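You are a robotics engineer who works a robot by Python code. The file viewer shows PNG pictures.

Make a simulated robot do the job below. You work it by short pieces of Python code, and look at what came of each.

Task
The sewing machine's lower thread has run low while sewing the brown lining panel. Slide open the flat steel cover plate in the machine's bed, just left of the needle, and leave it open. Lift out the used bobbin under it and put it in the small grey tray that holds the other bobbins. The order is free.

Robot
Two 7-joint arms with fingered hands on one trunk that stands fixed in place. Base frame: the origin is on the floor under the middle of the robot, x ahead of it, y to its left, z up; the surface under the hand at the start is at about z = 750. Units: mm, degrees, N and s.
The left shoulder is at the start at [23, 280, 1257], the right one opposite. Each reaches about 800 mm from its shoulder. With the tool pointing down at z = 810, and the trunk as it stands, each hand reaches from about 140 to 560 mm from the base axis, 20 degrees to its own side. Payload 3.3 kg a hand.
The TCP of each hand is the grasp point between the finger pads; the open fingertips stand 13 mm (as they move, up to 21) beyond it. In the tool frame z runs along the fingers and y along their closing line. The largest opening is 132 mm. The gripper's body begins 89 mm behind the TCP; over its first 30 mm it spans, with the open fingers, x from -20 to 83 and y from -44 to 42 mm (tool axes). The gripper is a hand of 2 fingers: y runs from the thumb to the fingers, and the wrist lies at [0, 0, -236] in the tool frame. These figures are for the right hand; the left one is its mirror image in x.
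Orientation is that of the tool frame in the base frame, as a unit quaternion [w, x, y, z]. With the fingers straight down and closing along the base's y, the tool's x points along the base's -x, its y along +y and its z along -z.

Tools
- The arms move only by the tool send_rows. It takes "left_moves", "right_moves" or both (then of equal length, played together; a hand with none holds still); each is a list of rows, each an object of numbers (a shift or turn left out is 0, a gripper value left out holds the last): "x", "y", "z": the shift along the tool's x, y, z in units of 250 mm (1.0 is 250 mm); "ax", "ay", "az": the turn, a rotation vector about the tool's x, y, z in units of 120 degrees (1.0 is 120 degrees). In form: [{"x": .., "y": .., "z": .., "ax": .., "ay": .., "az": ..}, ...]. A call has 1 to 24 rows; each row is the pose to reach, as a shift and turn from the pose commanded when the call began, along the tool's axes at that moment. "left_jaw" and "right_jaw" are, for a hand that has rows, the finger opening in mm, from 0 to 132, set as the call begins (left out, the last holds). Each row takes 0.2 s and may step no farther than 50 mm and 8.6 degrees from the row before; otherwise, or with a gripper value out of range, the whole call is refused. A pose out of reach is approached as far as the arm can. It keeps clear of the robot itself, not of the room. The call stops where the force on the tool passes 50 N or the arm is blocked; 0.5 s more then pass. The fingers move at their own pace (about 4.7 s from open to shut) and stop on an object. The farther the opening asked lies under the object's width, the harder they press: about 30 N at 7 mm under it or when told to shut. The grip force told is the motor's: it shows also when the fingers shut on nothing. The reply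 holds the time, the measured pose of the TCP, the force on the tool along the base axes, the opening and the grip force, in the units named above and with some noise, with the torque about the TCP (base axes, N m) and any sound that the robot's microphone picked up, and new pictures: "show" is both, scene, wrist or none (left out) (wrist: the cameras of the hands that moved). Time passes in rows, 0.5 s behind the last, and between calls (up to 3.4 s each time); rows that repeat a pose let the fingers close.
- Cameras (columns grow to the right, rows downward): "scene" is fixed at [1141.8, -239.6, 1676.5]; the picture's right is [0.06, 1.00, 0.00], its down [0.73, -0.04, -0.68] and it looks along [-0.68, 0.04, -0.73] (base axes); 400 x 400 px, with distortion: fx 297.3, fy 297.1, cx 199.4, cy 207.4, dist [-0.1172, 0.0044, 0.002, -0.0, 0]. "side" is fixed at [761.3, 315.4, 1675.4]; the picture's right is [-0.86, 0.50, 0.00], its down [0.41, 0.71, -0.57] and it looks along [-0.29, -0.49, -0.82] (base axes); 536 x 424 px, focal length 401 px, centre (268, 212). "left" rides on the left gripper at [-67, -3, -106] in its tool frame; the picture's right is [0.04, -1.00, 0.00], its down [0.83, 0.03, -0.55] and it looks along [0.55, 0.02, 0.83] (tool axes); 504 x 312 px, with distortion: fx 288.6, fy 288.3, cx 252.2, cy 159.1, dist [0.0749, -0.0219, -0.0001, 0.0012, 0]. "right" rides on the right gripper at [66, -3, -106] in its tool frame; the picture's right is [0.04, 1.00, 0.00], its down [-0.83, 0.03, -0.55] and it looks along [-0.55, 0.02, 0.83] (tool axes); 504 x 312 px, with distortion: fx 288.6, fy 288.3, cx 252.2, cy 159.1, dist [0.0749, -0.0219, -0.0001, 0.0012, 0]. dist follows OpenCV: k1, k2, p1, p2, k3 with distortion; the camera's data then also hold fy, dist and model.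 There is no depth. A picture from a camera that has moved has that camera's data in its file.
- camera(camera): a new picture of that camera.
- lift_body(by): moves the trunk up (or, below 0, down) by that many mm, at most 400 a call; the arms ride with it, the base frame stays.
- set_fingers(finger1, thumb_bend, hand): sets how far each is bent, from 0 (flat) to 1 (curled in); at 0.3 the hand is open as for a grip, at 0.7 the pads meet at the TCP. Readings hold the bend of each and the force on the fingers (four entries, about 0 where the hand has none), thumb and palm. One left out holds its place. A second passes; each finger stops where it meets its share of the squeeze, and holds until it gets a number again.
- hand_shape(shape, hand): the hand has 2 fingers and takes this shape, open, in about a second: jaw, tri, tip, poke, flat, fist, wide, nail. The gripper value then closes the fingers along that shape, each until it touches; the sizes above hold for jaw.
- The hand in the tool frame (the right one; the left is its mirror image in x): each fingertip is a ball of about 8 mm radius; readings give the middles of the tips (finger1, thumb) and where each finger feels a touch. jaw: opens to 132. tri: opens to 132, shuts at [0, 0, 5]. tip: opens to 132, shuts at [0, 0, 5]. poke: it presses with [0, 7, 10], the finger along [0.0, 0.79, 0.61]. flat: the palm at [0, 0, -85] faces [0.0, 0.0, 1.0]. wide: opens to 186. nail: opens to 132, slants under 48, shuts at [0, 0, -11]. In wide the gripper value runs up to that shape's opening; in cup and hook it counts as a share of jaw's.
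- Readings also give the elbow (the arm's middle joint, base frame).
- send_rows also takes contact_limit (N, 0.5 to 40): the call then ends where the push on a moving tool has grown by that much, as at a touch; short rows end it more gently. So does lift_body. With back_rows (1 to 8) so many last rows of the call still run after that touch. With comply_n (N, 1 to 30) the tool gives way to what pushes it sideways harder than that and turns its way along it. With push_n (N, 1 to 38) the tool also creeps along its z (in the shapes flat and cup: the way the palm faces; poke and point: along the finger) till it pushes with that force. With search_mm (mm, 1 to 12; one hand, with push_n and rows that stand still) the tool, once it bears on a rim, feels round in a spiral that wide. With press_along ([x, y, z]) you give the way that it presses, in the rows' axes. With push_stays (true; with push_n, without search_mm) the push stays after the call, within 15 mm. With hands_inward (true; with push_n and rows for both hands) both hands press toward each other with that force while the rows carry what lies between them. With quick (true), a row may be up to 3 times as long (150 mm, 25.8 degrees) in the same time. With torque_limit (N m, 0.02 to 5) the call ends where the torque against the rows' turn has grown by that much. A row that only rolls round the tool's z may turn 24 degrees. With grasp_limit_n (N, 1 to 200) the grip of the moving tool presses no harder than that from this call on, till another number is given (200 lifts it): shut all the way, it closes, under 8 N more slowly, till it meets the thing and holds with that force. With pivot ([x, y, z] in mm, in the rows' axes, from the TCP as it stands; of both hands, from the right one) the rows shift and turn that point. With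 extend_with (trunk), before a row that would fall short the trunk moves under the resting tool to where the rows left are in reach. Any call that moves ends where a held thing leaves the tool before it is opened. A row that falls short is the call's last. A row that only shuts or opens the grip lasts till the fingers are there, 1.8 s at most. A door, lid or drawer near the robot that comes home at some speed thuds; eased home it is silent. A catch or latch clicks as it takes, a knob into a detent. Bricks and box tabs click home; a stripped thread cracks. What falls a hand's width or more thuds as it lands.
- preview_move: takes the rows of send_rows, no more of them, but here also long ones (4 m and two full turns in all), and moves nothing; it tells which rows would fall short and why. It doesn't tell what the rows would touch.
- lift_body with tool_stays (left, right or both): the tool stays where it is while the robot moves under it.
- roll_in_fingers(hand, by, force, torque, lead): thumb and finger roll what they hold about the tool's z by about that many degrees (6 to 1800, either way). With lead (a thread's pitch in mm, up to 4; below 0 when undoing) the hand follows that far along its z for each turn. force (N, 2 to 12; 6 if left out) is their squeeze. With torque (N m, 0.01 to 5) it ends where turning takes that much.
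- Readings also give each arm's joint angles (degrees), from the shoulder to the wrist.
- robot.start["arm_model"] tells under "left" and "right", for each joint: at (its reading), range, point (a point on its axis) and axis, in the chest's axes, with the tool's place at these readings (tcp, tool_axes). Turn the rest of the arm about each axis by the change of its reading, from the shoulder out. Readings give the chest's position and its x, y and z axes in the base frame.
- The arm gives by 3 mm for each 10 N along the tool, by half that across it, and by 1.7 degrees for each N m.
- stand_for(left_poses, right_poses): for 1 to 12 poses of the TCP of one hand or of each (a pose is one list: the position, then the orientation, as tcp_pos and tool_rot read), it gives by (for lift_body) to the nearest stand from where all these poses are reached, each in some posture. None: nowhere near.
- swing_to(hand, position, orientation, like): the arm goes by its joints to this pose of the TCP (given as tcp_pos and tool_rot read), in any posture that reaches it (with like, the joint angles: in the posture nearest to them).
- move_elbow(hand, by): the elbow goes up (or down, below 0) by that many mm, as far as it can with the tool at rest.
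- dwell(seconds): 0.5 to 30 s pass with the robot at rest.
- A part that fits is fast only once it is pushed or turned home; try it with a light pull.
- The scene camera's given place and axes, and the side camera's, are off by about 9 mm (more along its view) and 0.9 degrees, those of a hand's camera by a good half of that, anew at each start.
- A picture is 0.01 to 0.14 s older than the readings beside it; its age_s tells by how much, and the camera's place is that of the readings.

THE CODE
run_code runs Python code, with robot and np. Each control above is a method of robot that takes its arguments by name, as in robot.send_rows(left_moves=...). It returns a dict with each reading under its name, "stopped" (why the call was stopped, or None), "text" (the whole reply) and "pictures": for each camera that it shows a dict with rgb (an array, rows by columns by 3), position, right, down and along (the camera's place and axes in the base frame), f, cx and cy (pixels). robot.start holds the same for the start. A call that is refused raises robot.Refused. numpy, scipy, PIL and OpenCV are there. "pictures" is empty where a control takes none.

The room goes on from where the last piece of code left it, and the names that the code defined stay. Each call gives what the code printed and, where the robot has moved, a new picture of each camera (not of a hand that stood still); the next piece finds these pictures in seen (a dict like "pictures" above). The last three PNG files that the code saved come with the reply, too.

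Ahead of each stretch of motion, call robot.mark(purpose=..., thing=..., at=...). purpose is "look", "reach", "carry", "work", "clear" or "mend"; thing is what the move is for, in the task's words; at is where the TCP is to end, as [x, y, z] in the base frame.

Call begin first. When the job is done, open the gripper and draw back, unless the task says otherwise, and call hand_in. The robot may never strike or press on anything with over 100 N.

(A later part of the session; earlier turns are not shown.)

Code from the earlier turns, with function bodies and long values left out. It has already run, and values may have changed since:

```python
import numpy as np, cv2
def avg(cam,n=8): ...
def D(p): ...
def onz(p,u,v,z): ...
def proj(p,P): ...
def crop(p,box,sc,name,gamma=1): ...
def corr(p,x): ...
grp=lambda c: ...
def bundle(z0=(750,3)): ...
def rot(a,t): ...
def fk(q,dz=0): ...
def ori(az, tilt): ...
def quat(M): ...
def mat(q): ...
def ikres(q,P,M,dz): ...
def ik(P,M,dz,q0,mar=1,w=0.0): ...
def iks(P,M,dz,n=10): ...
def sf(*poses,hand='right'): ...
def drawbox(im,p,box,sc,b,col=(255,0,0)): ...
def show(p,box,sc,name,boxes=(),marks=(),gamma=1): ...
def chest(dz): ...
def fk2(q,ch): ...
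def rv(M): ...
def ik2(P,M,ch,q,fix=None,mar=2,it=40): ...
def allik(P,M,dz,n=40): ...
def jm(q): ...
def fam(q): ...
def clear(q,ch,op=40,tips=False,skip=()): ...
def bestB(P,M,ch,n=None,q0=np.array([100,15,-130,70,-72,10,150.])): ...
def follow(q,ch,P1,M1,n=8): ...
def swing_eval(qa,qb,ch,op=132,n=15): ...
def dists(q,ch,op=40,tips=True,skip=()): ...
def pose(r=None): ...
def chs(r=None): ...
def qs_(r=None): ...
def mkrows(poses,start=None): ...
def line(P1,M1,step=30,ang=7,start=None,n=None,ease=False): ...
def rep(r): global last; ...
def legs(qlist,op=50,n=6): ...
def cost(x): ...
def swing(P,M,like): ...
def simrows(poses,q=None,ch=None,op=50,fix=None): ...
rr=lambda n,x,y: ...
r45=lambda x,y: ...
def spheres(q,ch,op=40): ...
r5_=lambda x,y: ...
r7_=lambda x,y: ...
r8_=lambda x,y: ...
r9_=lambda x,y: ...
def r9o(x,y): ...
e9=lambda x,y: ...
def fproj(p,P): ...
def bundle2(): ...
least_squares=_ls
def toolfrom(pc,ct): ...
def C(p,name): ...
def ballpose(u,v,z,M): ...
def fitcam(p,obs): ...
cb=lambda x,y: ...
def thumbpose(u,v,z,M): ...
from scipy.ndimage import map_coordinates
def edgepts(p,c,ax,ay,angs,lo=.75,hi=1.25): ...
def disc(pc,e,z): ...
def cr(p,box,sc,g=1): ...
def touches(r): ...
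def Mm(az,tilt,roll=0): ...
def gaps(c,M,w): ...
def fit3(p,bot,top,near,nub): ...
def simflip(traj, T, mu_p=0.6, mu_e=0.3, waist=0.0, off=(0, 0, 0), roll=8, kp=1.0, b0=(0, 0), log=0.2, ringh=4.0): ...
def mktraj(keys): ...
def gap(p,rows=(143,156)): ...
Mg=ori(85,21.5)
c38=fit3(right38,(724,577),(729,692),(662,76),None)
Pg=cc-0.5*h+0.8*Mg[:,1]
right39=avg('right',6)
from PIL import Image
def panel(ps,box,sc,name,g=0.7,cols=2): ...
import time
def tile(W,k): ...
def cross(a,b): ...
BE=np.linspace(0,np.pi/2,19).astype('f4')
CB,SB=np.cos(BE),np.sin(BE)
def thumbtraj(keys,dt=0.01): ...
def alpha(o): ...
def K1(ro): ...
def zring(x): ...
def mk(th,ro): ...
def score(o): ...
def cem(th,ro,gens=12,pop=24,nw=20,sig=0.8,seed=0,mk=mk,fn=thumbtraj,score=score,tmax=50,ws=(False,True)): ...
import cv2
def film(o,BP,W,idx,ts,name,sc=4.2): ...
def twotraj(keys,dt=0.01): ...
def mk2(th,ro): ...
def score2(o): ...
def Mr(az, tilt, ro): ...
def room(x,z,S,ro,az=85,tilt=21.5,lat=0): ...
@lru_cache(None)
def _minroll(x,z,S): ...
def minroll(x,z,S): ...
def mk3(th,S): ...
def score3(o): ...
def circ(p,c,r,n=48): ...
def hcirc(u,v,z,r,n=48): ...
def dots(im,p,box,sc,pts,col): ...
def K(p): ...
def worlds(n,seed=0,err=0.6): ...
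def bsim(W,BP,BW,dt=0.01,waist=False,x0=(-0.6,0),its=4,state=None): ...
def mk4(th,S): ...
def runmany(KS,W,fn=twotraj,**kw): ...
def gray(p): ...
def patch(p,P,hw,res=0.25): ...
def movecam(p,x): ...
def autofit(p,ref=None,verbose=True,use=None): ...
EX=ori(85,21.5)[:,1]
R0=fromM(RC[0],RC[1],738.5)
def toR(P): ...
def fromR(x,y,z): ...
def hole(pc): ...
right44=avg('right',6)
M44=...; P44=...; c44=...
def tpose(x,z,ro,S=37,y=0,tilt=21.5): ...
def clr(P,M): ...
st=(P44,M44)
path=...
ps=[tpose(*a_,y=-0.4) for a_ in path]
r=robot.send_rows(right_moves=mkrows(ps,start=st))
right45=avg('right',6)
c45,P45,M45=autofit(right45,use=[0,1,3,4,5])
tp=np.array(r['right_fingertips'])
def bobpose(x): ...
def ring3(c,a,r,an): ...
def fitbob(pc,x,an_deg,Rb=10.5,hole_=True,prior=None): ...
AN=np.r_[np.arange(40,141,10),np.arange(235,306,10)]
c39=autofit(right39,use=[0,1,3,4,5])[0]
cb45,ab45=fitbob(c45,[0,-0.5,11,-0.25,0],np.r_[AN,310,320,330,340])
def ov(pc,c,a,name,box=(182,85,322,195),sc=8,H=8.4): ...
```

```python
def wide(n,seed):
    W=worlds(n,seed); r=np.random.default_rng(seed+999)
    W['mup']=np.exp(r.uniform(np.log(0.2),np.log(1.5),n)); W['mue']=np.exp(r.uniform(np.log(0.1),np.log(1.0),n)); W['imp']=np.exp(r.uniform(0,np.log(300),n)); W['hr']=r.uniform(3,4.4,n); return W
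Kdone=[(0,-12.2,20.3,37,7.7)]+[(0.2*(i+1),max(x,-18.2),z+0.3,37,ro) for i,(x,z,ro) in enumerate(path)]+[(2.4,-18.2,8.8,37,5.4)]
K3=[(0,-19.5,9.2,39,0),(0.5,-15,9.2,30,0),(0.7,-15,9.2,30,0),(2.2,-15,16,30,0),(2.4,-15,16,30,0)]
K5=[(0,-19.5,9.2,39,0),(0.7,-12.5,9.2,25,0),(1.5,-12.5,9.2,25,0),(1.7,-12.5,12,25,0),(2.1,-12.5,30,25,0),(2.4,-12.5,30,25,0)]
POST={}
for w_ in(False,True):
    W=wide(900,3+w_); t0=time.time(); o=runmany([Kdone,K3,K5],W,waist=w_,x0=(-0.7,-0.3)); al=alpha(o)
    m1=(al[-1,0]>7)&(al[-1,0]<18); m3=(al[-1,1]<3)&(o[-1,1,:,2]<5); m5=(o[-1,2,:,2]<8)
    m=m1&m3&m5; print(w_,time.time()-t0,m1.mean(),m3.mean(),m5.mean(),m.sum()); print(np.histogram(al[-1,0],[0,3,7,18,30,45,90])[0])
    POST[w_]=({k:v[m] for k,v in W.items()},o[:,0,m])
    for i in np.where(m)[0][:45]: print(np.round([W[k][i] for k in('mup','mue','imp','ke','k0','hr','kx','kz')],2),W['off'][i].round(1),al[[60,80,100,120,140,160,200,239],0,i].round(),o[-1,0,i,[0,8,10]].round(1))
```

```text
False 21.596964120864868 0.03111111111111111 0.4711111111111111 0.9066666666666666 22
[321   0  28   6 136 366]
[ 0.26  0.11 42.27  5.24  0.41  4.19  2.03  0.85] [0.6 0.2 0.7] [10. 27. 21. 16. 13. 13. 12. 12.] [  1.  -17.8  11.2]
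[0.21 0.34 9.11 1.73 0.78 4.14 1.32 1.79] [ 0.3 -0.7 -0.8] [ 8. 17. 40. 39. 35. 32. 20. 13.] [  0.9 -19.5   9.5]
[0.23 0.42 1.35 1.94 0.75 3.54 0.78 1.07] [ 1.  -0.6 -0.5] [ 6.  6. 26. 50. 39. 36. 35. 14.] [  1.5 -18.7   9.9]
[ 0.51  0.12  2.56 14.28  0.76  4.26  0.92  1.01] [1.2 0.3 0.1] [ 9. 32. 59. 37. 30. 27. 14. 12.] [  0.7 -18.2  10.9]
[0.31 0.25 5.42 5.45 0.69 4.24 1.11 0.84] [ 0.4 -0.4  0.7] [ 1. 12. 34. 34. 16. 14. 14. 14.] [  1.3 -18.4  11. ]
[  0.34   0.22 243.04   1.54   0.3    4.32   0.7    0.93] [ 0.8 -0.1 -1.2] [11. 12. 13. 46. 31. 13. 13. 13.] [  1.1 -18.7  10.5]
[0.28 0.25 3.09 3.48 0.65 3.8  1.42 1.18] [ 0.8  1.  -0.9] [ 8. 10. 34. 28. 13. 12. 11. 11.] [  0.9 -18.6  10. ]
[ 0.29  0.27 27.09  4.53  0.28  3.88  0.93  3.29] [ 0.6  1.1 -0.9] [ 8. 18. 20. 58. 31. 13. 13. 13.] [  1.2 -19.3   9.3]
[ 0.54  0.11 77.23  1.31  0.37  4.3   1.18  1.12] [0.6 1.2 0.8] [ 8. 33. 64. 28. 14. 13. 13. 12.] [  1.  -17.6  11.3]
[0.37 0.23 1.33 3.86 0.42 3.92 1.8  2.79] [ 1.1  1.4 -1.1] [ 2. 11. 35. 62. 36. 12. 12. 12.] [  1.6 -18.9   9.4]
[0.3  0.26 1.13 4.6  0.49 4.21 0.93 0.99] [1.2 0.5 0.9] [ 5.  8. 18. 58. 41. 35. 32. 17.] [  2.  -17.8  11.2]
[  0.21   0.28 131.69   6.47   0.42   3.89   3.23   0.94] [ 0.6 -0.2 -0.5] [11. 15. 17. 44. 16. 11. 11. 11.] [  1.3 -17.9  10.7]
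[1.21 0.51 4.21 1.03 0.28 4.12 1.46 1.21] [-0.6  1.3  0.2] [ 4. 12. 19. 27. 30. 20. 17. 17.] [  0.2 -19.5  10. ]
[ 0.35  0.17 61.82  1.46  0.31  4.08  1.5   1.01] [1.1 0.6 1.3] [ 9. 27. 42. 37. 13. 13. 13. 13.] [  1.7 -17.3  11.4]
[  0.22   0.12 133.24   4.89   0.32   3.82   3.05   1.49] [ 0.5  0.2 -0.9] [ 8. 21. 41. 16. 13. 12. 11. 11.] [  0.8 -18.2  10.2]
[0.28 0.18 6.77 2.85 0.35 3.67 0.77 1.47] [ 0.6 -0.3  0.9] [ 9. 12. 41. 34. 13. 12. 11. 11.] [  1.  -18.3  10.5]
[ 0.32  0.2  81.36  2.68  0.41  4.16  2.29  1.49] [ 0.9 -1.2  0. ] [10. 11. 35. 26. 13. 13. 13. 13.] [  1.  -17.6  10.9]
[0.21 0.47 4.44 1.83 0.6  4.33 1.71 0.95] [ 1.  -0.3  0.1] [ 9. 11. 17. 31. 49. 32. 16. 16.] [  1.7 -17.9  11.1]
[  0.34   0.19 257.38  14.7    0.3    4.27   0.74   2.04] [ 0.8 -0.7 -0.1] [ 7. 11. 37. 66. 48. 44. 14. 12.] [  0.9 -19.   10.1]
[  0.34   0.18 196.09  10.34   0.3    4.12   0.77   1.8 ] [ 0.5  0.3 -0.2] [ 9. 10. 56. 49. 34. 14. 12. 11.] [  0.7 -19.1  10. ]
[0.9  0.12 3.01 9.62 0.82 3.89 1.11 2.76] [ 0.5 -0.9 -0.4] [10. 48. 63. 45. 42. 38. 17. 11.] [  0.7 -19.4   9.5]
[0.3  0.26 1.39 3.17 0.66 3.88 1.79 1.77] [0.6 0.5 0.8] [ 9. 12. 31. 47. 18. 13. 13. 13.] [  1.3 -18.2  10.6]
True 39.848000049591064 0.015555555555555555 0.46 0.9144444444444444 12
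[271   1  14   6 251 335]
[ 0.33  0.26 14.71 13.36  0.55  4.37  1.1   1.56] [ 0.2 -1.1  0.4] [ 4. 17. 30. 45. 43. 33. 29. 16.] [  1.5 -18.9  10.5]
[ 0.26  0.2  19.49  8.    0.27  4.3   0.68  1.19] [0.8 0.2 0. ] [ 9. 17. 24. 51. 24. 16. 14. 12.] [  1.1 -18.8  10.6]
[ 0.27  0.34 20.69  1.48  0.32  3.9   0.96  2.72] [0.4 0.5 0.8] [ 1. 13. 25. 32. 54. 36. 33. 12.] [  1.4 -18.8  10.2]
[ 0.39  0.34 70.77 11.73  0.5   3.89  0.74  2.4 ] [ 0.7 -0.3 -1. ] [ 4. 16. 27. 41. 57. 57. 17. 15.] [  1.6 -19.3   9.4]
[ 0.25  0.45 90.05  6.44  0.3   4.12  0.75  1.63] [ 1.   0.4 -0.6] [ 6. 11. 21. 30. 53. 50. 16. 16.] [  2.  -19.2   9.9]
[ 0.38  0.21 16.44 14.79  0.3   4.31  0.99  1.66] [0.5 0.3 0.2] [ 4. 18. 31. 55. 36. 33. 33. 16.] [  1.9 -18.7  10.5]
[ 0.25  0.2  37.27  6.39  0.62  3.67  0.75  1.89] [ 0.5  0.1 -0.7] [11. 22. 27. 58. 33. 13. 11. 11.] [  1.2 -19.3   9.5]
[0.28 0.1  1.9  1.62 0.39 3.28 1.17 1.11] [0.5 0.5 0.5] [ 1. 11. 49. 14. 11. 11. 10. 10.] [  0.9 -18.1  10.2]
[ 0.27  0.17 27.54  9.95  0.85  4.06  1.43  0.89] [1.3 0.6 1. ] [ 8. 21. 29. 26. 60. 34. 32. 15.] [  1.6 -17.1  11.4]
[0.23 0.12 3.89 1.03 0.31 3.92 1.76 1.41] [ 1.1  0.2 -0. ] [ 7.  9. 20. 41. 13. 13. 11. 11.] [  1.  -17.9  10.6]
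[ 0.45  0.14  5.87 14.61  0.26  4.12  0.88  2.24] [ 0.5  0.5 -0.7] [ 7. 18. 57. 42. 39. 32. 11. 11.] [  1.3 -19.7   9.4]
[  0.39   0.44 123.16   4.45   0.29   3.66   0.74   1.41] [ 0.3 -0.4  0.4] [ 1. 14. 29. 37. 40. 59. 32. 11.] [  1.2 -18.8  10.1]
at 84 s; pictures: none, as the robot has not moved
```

```python
R0=R0-0.4*EX   # ring-centred from here on
def bsim(W,BP,BW,dt=0.01,waist=False,x0=(-0.6,0),its=4):
    f=np.float32
    W={a:b.astype(f) for a,b in W.items()}; BP=BP.astype(f); BW=BW.astype(f)
    T_,B,nb,_=BP.shape; H=W['H']; R=f(10.5); RB=np.array([8.2,8.2,1.5,1.5],f); NO=np.array([[-0.6,0,-8.1],[-2,0,-8.1]],f)
    c=np.zeros((B,3),f); c[:,0]=x0[0]; c[:,1]=x0[1]; c[:,2]=H; a=np.zeros((B,3),f); a[:,2]=1; a[:,0]=1e-4
    v=np.zeros((B,12)); ns=12; dl_=np.zeros((B,2,3),f); Kf=np.stack([W['kx'],0*H+4,W['kz']]*2,-1)
    if 'st' in W: c,a=W['st'][:,:3].copy(),W['st'][:,3:6].copy(); dl_=W['st'][:,8:].reshape(B,2,3)-BP[0]-W['off'][:,None]
    an=W['ph'][:,None]+np.arange(ns,dtype=f)*f(2*np.pi/ns); er=np.stack([np.cos(an),np.sin(an),0*an],-1); et=np.stack([-np.sin(an),np.cos(an),0*an],-1)
    ez=np.array([0,0,1],f); Md=np.concatenate([np.stack([W['m']]*3+[W['m']*40]*3,-1).astype(float)/dt,Kf*(0.04+dt)],1)
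    parts=[(0*H,H,R)] if not waist else [(H-0.45,0*H+0.45,R),(0.45-H,0*H+0.45,R),(0*H,H-0.9,f(8.7))]
    out=np.zeros((T_,B,14),f); I6=np.eye(12); WN=np.array([[0.8,0,0.6],[-0.63,0,0.777]],f); WP=np.array([[-17.2,0,10.6],[19.5,0,12]],f)
    for t in range(T_):
        Ps=[];Ns=[];Rs=[];Vs=[];Ks=[];Mu=[]
        d=-ez+a*a[:,2:3]; d+=f(1e-6)*np.array([1,0,0],f); d/=np.linalg.norm(d,axis=1,keepdims=True); s=cross(a,d); sg=np.sign(a[:,2:3]); ha=a*H[:,None]*sg
        P=np.stack([c-ha+R*d,c+ha+R*d,c-ha+R*(-.5*d+.866*s),c-ha+R*(-.5*d-.866*s)],1)
        Ps.append(P);Ns.append(np.broadcast_to(ez,P.shape));Rs.append(-P[...,2]);Vs.append(0*P);Ks.append(W['ke'][:,None]+0*P[...,0]);Mu.append(W['mue'][:,None]+0*P[...,0])
        bp=BP[t]+W['off'][:,None]+dl_; bv=(BP[min(t+1,T_-1)]-BP[t])/f(dt); bp=np.concatenate([bp,bp+NO],1); bv=np.concatenate([bv,bv],1)
        for (o,hh,rr) in parts:
            cc=c+a*o[:,None]
            ar=(er*a[:,None]).sum(-1); cr_=(er*cc[:,None]).sum(-1)-W['Rin'][:,None]; cz=(cc[:,2]-W['hr'])[:,None]
            da=ar[...,None]*CB-a[:,2,None,None]*SB
            pen=cr_[...,None]*CB-cz[...,None]*SB+hh[:,None,None]*np.abs(da)+rr*np.sqrt(np.maximum(1-da*da,0))
            ib=pen.argmin(-1); r=np.take_along_axis(pen,ib[...,None],-1)[...,0]; be=BE[ib]
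            b2=np.arctan2(ar*sg,np.abs(a[:,2:3])); p2=cr_*np.cos(b2)-cz*np.sin(b2)+rr; u=(b2>0)&(p2<r); r=np.where(u,p2,r); be=np.where(u,b2,be)
            dn=er*np.cos(be)[...,None]-ez*np.sin(be)[...,None]; da=(dn*a[:,None]).sum(-1); q=dn-da[...,None]*a[:,None]; q/=np.linalg.norm(q,axis=-1,keepdims=True)+f(1e-6)
            sp=cc[:,None]+rr*q+(np.sign(da)*hh[:,None])[...,None]*a[:,None]
            ep=er*W['Rin'][:,None,None]+ez*W['hr'][:,None,None]+et*(sp*et).sum(-1,keepdims=True)
            P=np.where((u|((ib>0)&(ib<18)))[...,None],ep,sp)
            idx=np.argsort(-r,1)[:,:3]; g3=lambda X:np.take_along_axis(X,idx[...,None],1)
            P=g3(P);Ps.append(P);Ns.append(-g3(dn));Rs.append(np.take_along_axis(r,idx,1));Vs.append(0*P);Ks.append(W['ke'][:,None]+0*P[...,0]);Mu.append(W['mue'][:,None]+0*P[...,0])
        ne=sum(x.shape[1] for x in Rs); mub=np.stack([W['mup']]*2+[np.minimum(W['mup'],0.4)]*2,-1)
        for (o,hh,rr) in parts:
            cc=c+a*o[:,None]; e=bp-cc[:,None]; z=(e*a[:,None]).sum(-1); q=e-z[...,None]*a[:,None]; ql=np.linalg.norm(q,axis=-1)+f(1e-6)
            P=cc[:,None]+np.clip(z,-hh[:,None],hh[:,None])[...,None]*a[:,None]+q*(np.minimum(ql,rr)/ql)[...,None]
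            n=P-bp; dl=np.linalg.norm(n,axis=-1)+f(1e-6); n/=dl[...,None]; r=RB-dl; ins=dl<1e-3; n=np.where(ins[...,None],-a[:,None],n); P=P+n*(np.maximum(r,0)/2)[...,None]
            Ps.append(P);Ns.append(n);Rs.append(r);Vs.append(bv+cross(BW[t][:,None],P-bp));Ks.append(W['k0'][:,None]*(1+(np.clip(r,0,3)/1.6)**3));Mu.append(mub)
        n2=sum(x.shape[1] for x in Rs)
        ql=np.hypot(bp[...,0],bp[...,1]); P=bp*(np.clip(ql,12.2,14.2)/ql)[...,None]; P[...,2]=np.minimum(bp[...,2],W['hr'][:,None]); n=bp-P; dl=np.linalg.norm(n,axis=-1)+f(1e-6); n/=dl[...,None]
        fl=bp[...,2]<dl; n=np.where(fl[...,None]|(dl<1e-3)[...,None],ez,n); r=RB-np.minimum(dl,bp[...,2])
        Ps.append(P);Ns.append(-n);Rs.append(r);Vs.append(bv);Ks.append(0*r+5);Mu.append(np.stack([W['muw']]*2+[0*H+0.4]*2,-1))
        r=-((bp[:,:2]-W['off'][:,None]-WP)*WN).sum(-1)
        Ps.append(P[:,:2]);Ns.append(0*P[:,:2]-WN);Rs.append(r);Vs.append(bv[:,:2]);Ks.append(0*r+3);Mu.append(0*r+0.4)
        P,N,r,Vo,K_,mu=[np.concatenate(x,1).astype(float) for x in(Ps,Ns,Rs,Vs,Ks,Mu)]
        L=P-c[:,None]; nc=P.shape[1]; ii=np.tile(np.arange(nc),3)[:,None]; mb=ii<n2; m0=(ii>=ne)&((ii-ne)%2==0); m1=(ii>=ne)&((ii-ne)%2==1)
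        t1=cross(N,np.array([0.03,1,0.02])); t1/=np.linalg.norm(t1,axis=-1,keepdims=True)+1e-9; t2=cross(N,t1)
        D_=np.concatenate([N,t1,t2],1); J=np.concatenate([D_*mb,cross(np.concatenate([L]*3,1),D_)*mb,-D_*m0,-D_*m1],-1); vo=(D_*np.concatenate([Vo]*3,1)).sum(-1); JT=J.transpose(0,2,1)
        tn=np.where(r>0,0.02+dt,dt); cmax=K_*0.02*W['imp'][:,None]
        rhs0=Md*v; rhs0[:,2]-=W['m']*9810; rhs0[:,6:]=-Kf*dl_.reshape(B,6); vv=v.copy()
        for it in range(its):
            u=(J@vv[...,None])[...,0]-vo; fn=np.maximum(K_*(r-tn*u[:,:nc]),0)
            if it==0: fs=fn=np.maximum(K_*r,0)
            fs=0.5*fs+0.5*fn
            vt=np.hypot(u[:,nc:2*nc],u[:,2*nc:])+1e-6; w=np.minimum(cmax,mu*fs/vt); act=fn>0
            ww=np.concatenate([K_*tn*act,w,w],1); b=ww*vo; b[:,:nc]+=K_*r*act
            A=(JT*ww[:,None])@J+Md[:,None]*I6
            vv=np.linalg.solve(A,(rhs0+(JT@b[...,None])[...,0])[...,None])[...,0]
        v=vv; sp=np.maximum(np.linalg.norm(v[:,:3],axis=1),8*np.linalg.norm(v[:,3:6],axis=1)); v[:,:6]*=np.minimum(1,0.5/dt/(sp+1e-9))[:,None]
        c=(c+v[:,:3]*dt).astype(f); a=(a+cross(v[:,3:6],a)*dt).astype(f); a/=np.linalg.norm(a,axis=1,keepdims=True); dl_=(dl_+v[:,6:].reshape(B,2,3)*dt).astype(f)
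        out[t,:,:3]=c; out[t,:,3:6]=a; out[t,:,6]=fs[:,ne:n2].sum(1); out[t,:,7]=r[:,ne:n2].max(1); out[t,:,8:]=bp[:,:2].reshape(B,6)
    return out
def lowmu(n,seed):
    W=worlds(n,seed); r=np.random.default_rng(seed+999)
    W['mup']=np.exp(r.uniform(np.log(0.15),np.log(0.7),n)); W['mue']=np.where(r.random(n)<0.6,W['mup'],np.exp(r.uniform(np.log(0.1),np.log(0.6),n))); W['imp']=np.exp(r.uniform(0,np.log(300),n)); W['hr']=r.uniform(3,4.4,n); return W
Kdone=[(0,-11.8,20.3,37,7.7)]+[(0.2*(i+1),x+0.4,z,37,ro) for i,(x,z,ro) in enumerate(path)]+[(2.4,-18.6,8.4,37,5.4)]
POST={};ALL={}
for w_ in(False,True):
    W=lowmu(2500 if not w_ else 1500,3+w_); t0=time.time(); o=runmany([Kdone],W,waist=w_,x0=(-0.7,-0.3))[:,0]; al=alpha(o)
    m=(al[-1]>7)&(al[-1]<18); print(w_,time.time()-t0,m.sum(),np.histogram(al[-1],[0,3,7,18,30,45,90])[0])
    W['st']=o[-1]; POST[w_]={k:v[m] for k,v in W.items()}; ALL[w_]=(W,al[::10].copy())
    for i in np.where(m)[0][:30]: print(np.round([W[k][i] for k in('mup','mue','imp','ke','k0','hr','kx','kz')],2),W['off'][i].round(1),al[[60,80,100,120,140,160,200,239],i].round(),o[-1,i,[0,8,10]].round(1)) if 'muw' in W else None
```

```text
Traceback (most recent call last):
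  File "code89", line 68, in <module>
    W=lowmu(2500 if not w_ else 1500,3+w_); t0=time.time(); o=runmany([Kdone],W,waist=w_,x0=(-0.7,-0.3))[:,0]; al=alpha(o)
                                                              ~~~~~~~^^^^^^^^^^^^^^^^^^^^^^^^^^^^^^^^^^^
  File "code82", line 4, in runmany
    o=bsim(tile(W,len(KS)),BP,BW,**kw); return o.reshape(o.shape[0],len(KS),n,-1)
  File "code89", line 41, in bsim
    Ps.append(P);Ns.append(-n);Rs.append(r);Vs.append(bv);Ks.append(0*r+5);Mu.append(np.stack([W['muw']]*2+[0*H+0.4]*2,-1))
                                                                                               ~^^^^^^^
KeyError: 'muw'
at 84 s; pictures: none, as the robot has not moved
```

```python
def lowmu(n,seed):
    W=worlds(n,seed); r=np.random.default_rng(seed+999)
    W['mup']=np.exp(r.uniform(np.log(0.15),np.log(0.7),n)); W['mue']=np.where(r.random(n)<0.6,W['mup'],np.exp(r.uniform(np.log(0.1),np.log(0.6),n))); W['imp']=np.exp(r.uniform(0,np.log(300),n)); W['hr']=r.uniform(3,4.4,n); W['muw']=r.uniform(.3,1,n); return W
POST={};ALL={}
for w_ in(False,True):
    W=lowmu(2500 if not w_ else 1500,3+w_); t0=time.time(); o=runmany([Kdone],W,waist=w_,x0=(-0.7,-0.3))[:,0]; al=alpha(o)
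    m=(al[-1]>7)&(al[-1]<18); print(w_,time.time()-t0,m.sum(),np.histogram(al[-1],[0,3,7,18,30,45,90])[0])
    W['st']=o[-1]; POST[w_]={k:v[m] for k,v in W.items()}; ALL[w_]=(W,al[::10].copy())
    for i in np.where(m)[0][:30]: print(np.round([W[k][i] for k in('mup','mue','imp','ke','k0','hr','kx','kz')],2),W['off'][i].round(1),al[[60,80,100,120,140,160,200,239],i].round(),o[-1,i,[0,8,10]].round(1))
```

```text
False 27.950037240982056 144 [899  10 144  41 633 725]
[0.21 0.21 4.96 7.9  0.32 4.06 2.1  0.9 ] [ 0.6 -0.   1.6] [ 7.  9. 23. 27. 17. 15. 14. 14.] [  1.5 -17.2  11.7]
[ 0.16  0.16 13.    1.97  0.52  3.8   0.89  1.24] [1.2 0.7 0.4] [ 4.  5. 19. 20. 17. 15. 15. 15.] [  1.9 -16.7  11.2]
[  0.2    0.2  225.26   2.94   0.9    3.18   1.26   1.41] [-0.1 -0.2  0.4] [ 3. 17. 38. 14. 10.  9.  9.  9.] [  1.  -17.6  10.4]
[  0.21   0.21 108.18   2.96   0.34   3.85   0.79   2.17] [ 0.5 -0.3  0.5] [ 8.  9. 44. 21. 16. 15. 15. 15.] [  1.6 -17.   10.8]
[0.17 0.17 6.4  3.42 0.81 3.35 0.73 1.95] [ 0.2 -0.   1. ] [11. 27. 16. 14. 13. 11. 11. 11.] [  1.4 -17.2  10.7]
[0.17 0.17 6.41 6.36 0.32 4.11 0.77 0.83] [ 0.8 -0.3 -0.4] [ 6. 10. 27. 34. 30. 27. 27. 13.] [  1.2 -17.7  11.1]
[ 0.2   0.2  22.45  1.12  0.56  4.1   1.06  1.78] [-1.1 -0.2 -0.5] [12. 27. 19. 15. 10.  8.  8.  8.] [ -0.3 -19.2  10. ]
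[ 0.16  0.16 37.5   6.6   0.91  3.84  0.76  1.62] [ 0.6  0.1 -0.1] [ 8. 11. 36. 21. 16. 14. 14. 14.] [  1.9 -16.5  11. ]
[  0.21   0.19 276.27   1.47   0.58   3.09   1.32   1.6 ] [ 0.6 -1.4  0.4] [ 9. 10. 28. 17. 13. 12. 12. 12.] [  1.8 -16.7  10.5]
[ 0.3   0.3  13.38 12.98  0.34  3.76  1.01  1.51] [-0.   0.1 -0.2] [ 5. 19. 33. 22. 12.  9.  9.  9.] [  0.5 -18.1  10.4]
[0.28 0.15 5.69 6.62 0.45 3.63 0.74 0.85] [0.5 0.3 0.9] [ 8. 28. 39. 17. 14. 12. 12. 12.] [  1.5 -17.1  11.1]
[0.23 0.23 5.03 1.75 0.28 3.06 1.   2.38] [0.3 0.2 1.3] [ 7.  6. 26. 21. 12. 11. 11. 11.] [  1.6 -16.9  10.6]
[  0.24   0.18 113.31   3.64   0.51   4.35   0.76   2.  ] [0.  0.8 0.8] [ 2. 15. 40. 22. 18. 15. 15. 15.] [  1.1 -17.4  11.2]
[ 0.22  0.1  30.77  2.16  0.91  3.12  0.95  1.14] [0.8 0.4 1.4] [ 3. 23. 16. 13. 13. 12. 12. 12.] [  2.  -16.5  11. ]
[  0.18   0.17 179.85   1.12   0.56   3.56   1.43   3.04] [ 0.2 -1.   1.1] [ 9. 10. 47. 16. 15. 14. 14. 14.] [  1.4 -17.2  10.7]
[ 0.21  0.14 75.6   5.18  0.57  4.1   0.77  1.99] [ 0.1 -0.5 -0.1] [ 8. 21. 45. 21. 17. 14. 14. 14.] [  0.9 -17.9  10.6]
[  0.18   0.18 170.7    1.06   0.61   3.9    1.24   1.92] [ 0.   0.2 -0.4] [ 6. 15. 44. 18. 14. 11. 11. 11.] [  0.7 -18.   10.4]
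[ 0.33  0.33 13.29  5.96  0.46  3.63  0.73  1.47] [-0.3  0.6 -0.3] [ 8. 22. 38. 43. 11. 11. 11. 11.] [  0.4 -18.3  10.2]
[0.19 0.19 4.39 1.76 0.38 3.79 1.65 1.16] [0.2 0.3 0.4] [10. 13. 49. 17. 14. 12. 12. 12.] [  0.9 -17.8  10.9]
[0.22 0.22 2.05 1.51 0.83 3.15 3.33 3.02] [0.1 0.2 1.4] [10. 14. 30. 18. 12. 10.  9.  9.] [  0.9 -17.7  10.6]
[  0.32   0.28 144.26   2.69   0.91   4.38   1.36   2.11] [-1.   0.2  1. ] [ 5. 17. 51. 17. 11.  8.  8.  8.] [  0.  -18.5  10.9]
[ 0.2   0.2  27.76  5.14  0.97  3.52  2.79  1.35] [-0.1 -0.4  0.4] [ 4. 17. 39. 17. 11.  9.  9.  9.] [  0.6 -18.1  10.6]
[  0.23   0.23 115.18   1.12   0.45   3.73   2.61   2.03] [-0.2  0.6  0.9] [ 4. 16. 41. 17. 14. 11. 11. 11.] [  0.8 -17.8  10.7]
[ 0.21  0.21 36.69 12.76  0.85  3.73  0.98  1.63] [-0.1  0.6 -0.7] [11. 38. 29. 19. 15. 13. 13. 13.] [  0.6 -18.3  10.1]
[0.27 0.11 4.2  3.39 0.32 4.23 0.68 1.32] [ 0.1 -0.4  0.6] [ 1. 14. 28. 20. 17. 14. 13. 13.] [  0.9 -17.8  11.2]
[  0.27   0.27 160.25   2.29   0.62   3.93   1.05   2.09] [-0.3  0.1  1.1] [ 5. 16. 41. 23. 13. 11. 11. 11.] [  0.8 -17.7  11. ]
[ 0.24  0.24 47.77  1.59  0.38  3.72  0.99  2.18] [ 1.8  0.2 -1.4] [5. 7. 7. 8. 7. 9. 9. 9.] [ -0.8 -11.3  11.1]
[ 0.19  0.19 52.07 10.56  0.88  4.2   0.68  1.81] [ 0.  -0.4  0.7] [ 1. 17. 52. 20. 16. 13. 13. 13.] [  1.2 -17.5  11.1]
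[ 0.15  0.15 19.69  3.38  0.33  3.67  1.35  1.21] [ 0.1 -0.3  0.1] [11. 14. 45. 15. 12. 10.  9.  8.] [  0.8 -17.8  10.7]
[ 0.19  0.19 24.3   4.77  0.61  4.35  0.85  2.41] [-0.6 -0.4  0.1] [10. 21. 33. 18. 11.  7.  7.  7.] [  0.1 -18.7  10.4]
True 29.37373423576355 34 [551   1  34  18 565 308]
[ 0.26  0.26 76.05  1.03  0.34  4.32  0.74  3.16] [ 0.  -1.  -0.3] [11.  9.  9. 11. 12. 13. 13. 14.] [ -1.8 -13.5  12. ]
[  0.17   0.17 198.48   2.42   0.53   4.17   1.     1.22] [ 0.3 -0.3  0.4] [11.  9. 18. 34. 15. 13. 13. 13.] [  1.1 -17.6  11.2]
[0.17 0.17 2.85 2.9  0.86 3.47 2.2  0.94] [ 0.2 -0.2  0.8] [ 9. 16. 20. 13. 11.  9.  8.  8.] [  0.9 -17.7  10.9]
[0.22 0.22 3.25 1.9  0.81 4.2  0.68 2.32] [0.2 0.7 0.5] [11. 14. 29. 20. 14. 12. 12. 12.] [  0.9 -17.8  10.8]
[ 0.21  0.17 13.39  1.04  0.7   4.28  1.37  0.9 ] [ 0.5 -0.2  1.5] [ 8. 21. 18. 31. 18. 17. 17. 17.] [  1.6 -17.2  11.8]
[0.33 0.14 5.1  1.3  0.52 3.32 0.99 1.08] [ 0.2 -0.7  0.9] [10. 24. 36. 12. 11. 10.  9.  9.] [  1.3 -17.2  10.8]
[ 0.19  0.11 81.37  1.96  0.74  3.84  1.35  0.91] [ 1.1  1.2 -0.6] [11. 22. 41. 18. 16. 13. 13. 13.] [  1.8 -17.1  11. ]
[0.16 0.16 7.06 1.81 0.9  3.72 0.67 1.23] [0.6 0.8 0.1] [10. 13. 43. 17. 19. 17. 16. 15.] [  1.4 -17.4  10.8]
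[ 0.21  0.21 10.86  1.38  0.53  4.21  1.94  0.9 ] [-0.   0.4 -0.2] [ 9. 20. 45. 33. 29. 26. 13. 13.] [  0.7 -18.3  10.9]
[0.25 0.11 1.89 6.66 0.5  3.45 0.74 2.03] [ 0.8  0.1 -0.2] [ 9. 26. 24. 15. 12. 11. 11. 11.] [  1.4 -17.3  10.3]
[ 0.2   0.2  10.05  1.93  0.36  4.15  1.69  1.65] [ 0.2 -0.   0.6] [10. 10. 20. 41. 13. 11. 11. 11.] [  0.9 -17.8  11. ]
[ 0.18  0.18 60.39  1.17  0.66  3.37  0.97  0.86] [ 0.1 -0.7  0.8] [11. 23. 30. 22. 11. 11. 11. 11.] [  1.3 -17.3  10.9]
[ 0.22  0.1  29.38  4.17  0.84  4.04  0.91  0.95] [ 0.5 -0.7 -0.4] [11. 46. 25. 19. 18. 15. 15. 15.] [  1.5 -17.3  11.1]
[ 0.21  0.15 30.01  2.16  0.77  4.31  0.93  1.28] [ 0.4 -0.7 -0.1] [11. 20. 23. 22. 18. 15. 15. 14.] [  1.2 -17.8  11.1]
[  0.16   0.12 115.17   2.13   0.4    3.29   0.67   1.01] [ 0.1  0.1 -0.3] [12. 13. 52. 13.  9.  7.  7.  7.] [  0.8 -17.6  10.4]
[ 0.27  0.11  5.57 13.66  0.77  3.96  0.71  1.94] [0.2 0.5 0.3] [20. 22. 20. 18. 19. 16. 17. 16.] [  1.2 -17.7  10.7]
[ 0.22  0.1  77.87  1.21  0.68  3.56  1.26  0.9 ] [ 0.8 -0.3  0.7] [ 5. 19. 45. 18. 15. 15. 14. 14.] [  1.8 -16.9  11.1]
[0.17 0.17 7.68 1.93 0.99 3.84 0.72 3.28] [-0.2 -0.4 -0.5] [11. 24. 21. 21. 17. 15. 15. 15.] [  0.7 -18.6   9.7]
[ 0.29  0.13  9.16 12.96  1.    3.04  0.81  0.88] [ 0.7 -1.3  0.7] [12. 39. 27. 14. 12. 11. 11. 11.] [  1.8 -16.8  10.7]
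[0.15 0.15 3.86 2.94 0.88 3.87 0.71 0.97] [ 0.4 -0.7 -0.4] [10. 15. 21. 18. 17. 15. 13. 13.] [  1.  -17.9  10.7]
[ 0.2   0.2  49.95  3.22  0.61  4.18  1.04  1.36] [ 0.2  1.1 -0.6] [ 3. 17. 25. 30. 16. 13. 12. 12.] [  0.7 -18.2  10.6]
[ 0.17  0.19 19.79  1.05  0.53  3.57  2.59  2.2 ] [ 0.1 -0.9  1.6] [11. 22. 21. 37. 14. 13. 13. 13.] [  1.2 -17.6  11. ]
[0.17 0.17 1.42 3.3  0.78 3.95 2.05 0.98] [ 0.5  0.7 -1.1] [ 9. 13. 37. 19. 13. 12. 11. 11.] [  0.8 -18.2  10.5]
[0.23 0.23 5.25 5.14 0.39 4.16 0.76 1.03] [ 0.3 -0.3 -0.9] [ 7. 12. 23. 51. 28. 25. 24. 12.] [  0.8 -18.3  10.7]
[0.18 0.18 4.49 1.05 0.65 3.81 1.33 2.42] [ 0.4 -0.6  0.1] [10. 15. 31. 16. 13. 12. 12. 11.] [  1.  -17.7  10.5]
[  0.26   0.13 125.09   1.15   0.72   4.33   2.85   1.  ] [0.7 2.2 0. ] [12. 27. 24. 18. 14. 13. 12. 12.] [  1.1 -17.6  11.3]
[ 0.24  0.1  92.71  3.75  0.31  3.29  0.7   1.73] [0.3 0.1 0. ] [ 5. 20. 35. 15. 13. 11. 11. 11.] [  1.4 -17.3  10.4]
[  0.16   0.16 279.54   1.91   0.78   4.27   2.56   0.95] [ 0.7 -0.5  0.2] [10. 19. 42. 20. 16. 14. 14. 14.] [  1.5 -17.4  11.4]
[0.19 0.13 1.14 3.92 0.71 3.82 1.17 1.8 ] [ 1.1 -1.2 -1. ] [ 2.  8. 37. 17. 14. 12. 12. 12.] [  1.4 -17.6  10.3]
[0.26 0.13 1.24 1.19 0.82 4.2  1.2  3.21] [ 0.6 -0.  -0. ] [17. 46. 22. 19. 16. 14. 14. 14.] [  1.3 -17.9  10.4]
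at 84 s; pictures: none, as the robot has not moved
```

```python
def pick(Wd,n,rg,jit=0.45):
    i=rg.integers(0,len(Wd['m']),n); W={k:v[i].copy() for k,v in Wd.items()}; W['off']=W['off']*0.7+rg.normal(0,jit,(n,3)); return W
def mk5(v):
    S=v[0]; p=v[1:13].reshape(4,3).copy(); p[:,2]=np.clip(p[:,2],-8,10)
    KK=[(0,-18.6,8.4,37,5.4),(0.3,-17.5,19,37,5),(0.6,p[0,0],20,S,p[0,2])]
    for i,(x,z,ro) in enumerate(p): KK.append((0.6+0.4*(i+1),x,z,S,ro))
    t,x,z,_,r=KK[-1]; S2=19.5; x2=x+(S-S2)/2+v[13]; z2=z+v[14]
    KK+=[(t+0.8,x,z,S,r),(t+1.5,x2,z2,S2,r),(t+1.7,x2,z2,S2,r),(t+2.2,x2,z2+13,S2,r),(t+2.3,x2,z2+13,S2,r)]
    return KK
def score5(o):
    al=alpha(o[-1]); mid=(o[-1,...,8:11]+o[-1,...,11:14])/2; d=np.linalg.norm(mid-o[-1,...,:3],axis=-1)
    ok=(np.abs(al-90)<20)&(o[-1,...,2]>15); mx=alpha(o[-150]); F=o[...,6].max(0)
    return ok*(1.0-0.04*d)+0.5*np.minimum(mx,60)/60-0.01*np.maximum(F-6,0),ok,F
def cem2(v,sig,mk,score,gens=12,pop=24,nw=14,tmax=100,seed=0,P=None):
    rg=np.random.default_rng(seed); t0=time.time(); v=np.array(v,float); P=P or POST
    for g_ in range(gens):
        e=rg.normal(0,1,(pop//2,len(v)))*sig; e=np.concatenate([e,-e]); KS=[mk(v+x) for x in e]; sc=0; oks=[]
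        for w_,n,wt in((False,nw,0.65),(True,nw//2,0.35)):
            s_,ok,F=score(runmany(KS,pick(P[w_],n,rg),waist=w_)); sc=sc+s_.mean(1)*wt; oks.append(ok.mean())
        i=np.argsort(-sc)[:pop//4]; wt=np.log(pop//4+0.5)-np.log(np.arange(1,pop//4+1)); wt/=wt.sum(); v=v+wt@e[i]
        print(g_,np.round([sc.mean(),sc.max()]+oks,2),round(time.time()-t0))
        if time.time()-t0>tmax: break
    return v
v0=[31.5, -10.5,15.5,3, -13,13.5,2, -15,11.5,1, -16.5,10.5,0, 0,1]
sg5=np.array([0.9]+[0.7,0.7,2]*4+[0.7,0.7])
v5=cem2(v0,sg5,mk5,score5); print(v5.round(1).tolist())
```

```text
0 [0.2  0.58 0.17 0.08] 9
1 [0.47 1.04 0.41 0.25] 20
2 [0.8  1.14 0.7  0.54] 28
3 [0.95 1.21 0.78 0.77] 37
4 [0.98 1.19 0.86 0.62] 45
5 [1.06 1.21 0.88 0.73] 53
6 [1.14 1.29 0.88 0.88] 61
7 [1.24 1.34 0.93 0.98] 70
8 [1.22 1.38 0.93 0.89] 79
9 [1.11 1.31 0.81 0.76] 87
10 [1.12 1.32 0.84 0.87] 97
11 [1.07 1.34 0.74 0.8 ] 105
[33.0, -7.8, 13.1, 9.8, -13.1, 10.8, -0.5, -14.4, 9.6, 1.4, -17.0, 9.4, 10.2, -1.1, 0.8]
at 84 s; pictures: none, as the robot has not moved
```

```python
def mk6(v):
    S,x1,z1,x2,z2,x4,z4,r4=v
    return mk5(np.array([S,x1,z1,7,x2,z2,(7+r4)/2,(x2+x4)/2,(z2+z4)/2-0.2,r4+0.5,x4,z4,r4,-0.8,0.8]))
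v6=cem2([32.5,-8.5,14,-12.8,11,-16.8,9.4,3],np.array([.8,.8,.8,.7,.7,.7,.7,1.5]),mk6,score5,tmax=70,seed=2); print(v6.round(1).tolist())
rg=np.random.default_rng(5); KK=mk6(v6); print(np.round(KK,1))
def film(o,W,idx,ts,name,sc=3.6):
    w,h_=int(56*sc),int(40*sc); im=np.full((h_*len(idx),w*len(ts),3),255,'uint8')
    for r_,i in enumerate(idx):
        for c_,t in enumerate(ts):
            px=lambda x,z:(int(c_*w+(x+27)*sc),int(r_*h_+h_-(z+2)*sc))
            cv2.line(im,px(-25,0),px(24,0),(0,0,0))
            for s_ in(-1,1): cv2.rectangle(im,px(s_*W['Rin'][i],0),px(s_*14.2,W['hr'][i]),(90,90,90),-1)
            c=o[t,i,:3];a=o[t,i,3:6]; e1_=np.cross(a,[0.01,1,0.01]);e1_/=np.linalg.norm(e1_);e2_=np.cross(a,e1_)
            an=np.linspace(0,2*np.pi,33); al=[]
            for s_ in(1,-1):
                P=c+s_*a*W['H'][i]+10.5*(np.outer(np.cos(an),e1_)+np.outer(np.sin(an),e2_)); al.append(np.array([px(x,z) for x,y,z in P]))
            cv2.fillPoly(im,[cv2.convexHull(np.vstack(al))],(215,200,180)); cv2.polylines(im,[al[0]],True,(220,0,0));cv2.polylines(im,[al[1]],True,(0,0,220))
            for b in o[t,i,8:].reshape(2,3): cv2.circle(im,px(b[0],b[2]),int(8.2*sc),(120,0,160))
            cv2.putText(im,'%.0f F%.1f y%.0f'%(alpha(o[t,i]),o[t,i,6],c[1]),px(-24,34),0,0.4,(0,0,0))
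            if c_==0: cv2.putText(im,'p%.2f e%.2f i%.0f'%(W['mup'][i],W['mue'][i],W['imp'][i]),px(-24,29),0,0.4,(0,0,0))
    Image.fromarray(im).save(name)
for w_,nm in((False,'a.png'),(True,'b.png')):
    W=pick(POST[w_],60,rg); o=runmany([KK],W,waist=w_)[:,0]; ok=score5(o)[1]; print(ok.mean(),np.sort(alpha(o[295])).round())
    film(o,W,list(np.where(ok)[0][:5])+list(np.where(~ok)[0][:4]),[60,100,120,140,180,295,330,380,445],nm)
    W=pick(ALL[w_][0],100,rg); o=runmany([KK],W,waist=w_)[:,0]; ok=score5(o)[1]; print('all',ok.mean(),ok[W['mup']>.35].mean())
```

```text
0 [1.03 1.26 0.79 0.76] 10
1 [1.19 1.36 0.93 0.89] 21
2 [1.25 1.33 0.94 0.89] 29
3 [1.3  1.41 0.96 0.9 ] 38
4 [1.17 1.29 0.95 0.67] 46
5 [1.17 1.4  0.88 0.81] 55
6 [1.29 1.41 0.97 0.85] 65
7 [1.11 1.31 0.78 0.83] 74
[34.2, -8.1, 14.7, -14.1, 9.2, -18.5, 8.3, 8.2]
[[  0.  -18.6   8.4  37.    5.4]
 [  0.3 -17.5  19.   37.    5. ]
 [  0.6  -8.1  20.   34.2   7. ]
 [  1.   -8.1  14.7  34.2   7. ]
 [  1.4 -14.1   9.2  34.2   7.6]
 [  1.8 -16.3   8.6  34.2   8.7]
 [  2.2 -18.5   8.3  34.2   8.2]
 [  3.  -18.5   8.3  34.2   8.2]
 [  3.7 -12.    9.1  19.5   8.2]
 [  3.9 -12.    9.1  19.5   8.2]
 [  4.4 -12.   22.1  19.5   8.2]
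 [  4.5 -12.   22.1  19.5   8.2]]
0.95 [ 0.  0.  9. 47. 49. 50. 52. 52. 52. 53. 54. 54. 55. 55. 55. 55. 55. 56. 56. 56. 56. 56. 57. 57. 57. 57. 58. 58. 58. 58. 58. 58. 59. 59. 59. 59. 59. 59. 59. 59. 60. 60. 60. 60. 60. 60. 60. 60. 60.
 60. 60. 61. 61. 61. 62. 63. 69. 75. 90. 90.]
all 0.88 0.9512195121951219
0.9666666666666667 [11. 12. 47. 49. 50. 50. 50. 51. 51. 51. 51. 51. 51. 51. 51. 51. 52. 52. 52. 52. 52. 53. 53. 53. 53. 54. 54. 54. 55. 55. 55. 55. 55. 56. 56. 56. 57. 57. 57. 57. 57. 57. 57. 58. 58. 58. 58. 58. 58.
 58. 58. 58. 58. 59. 59. 60. 61. 63. 90. 90.]
all 0.8 0.8269230769230769
at 84 s; pictures: a.png, b.png
```

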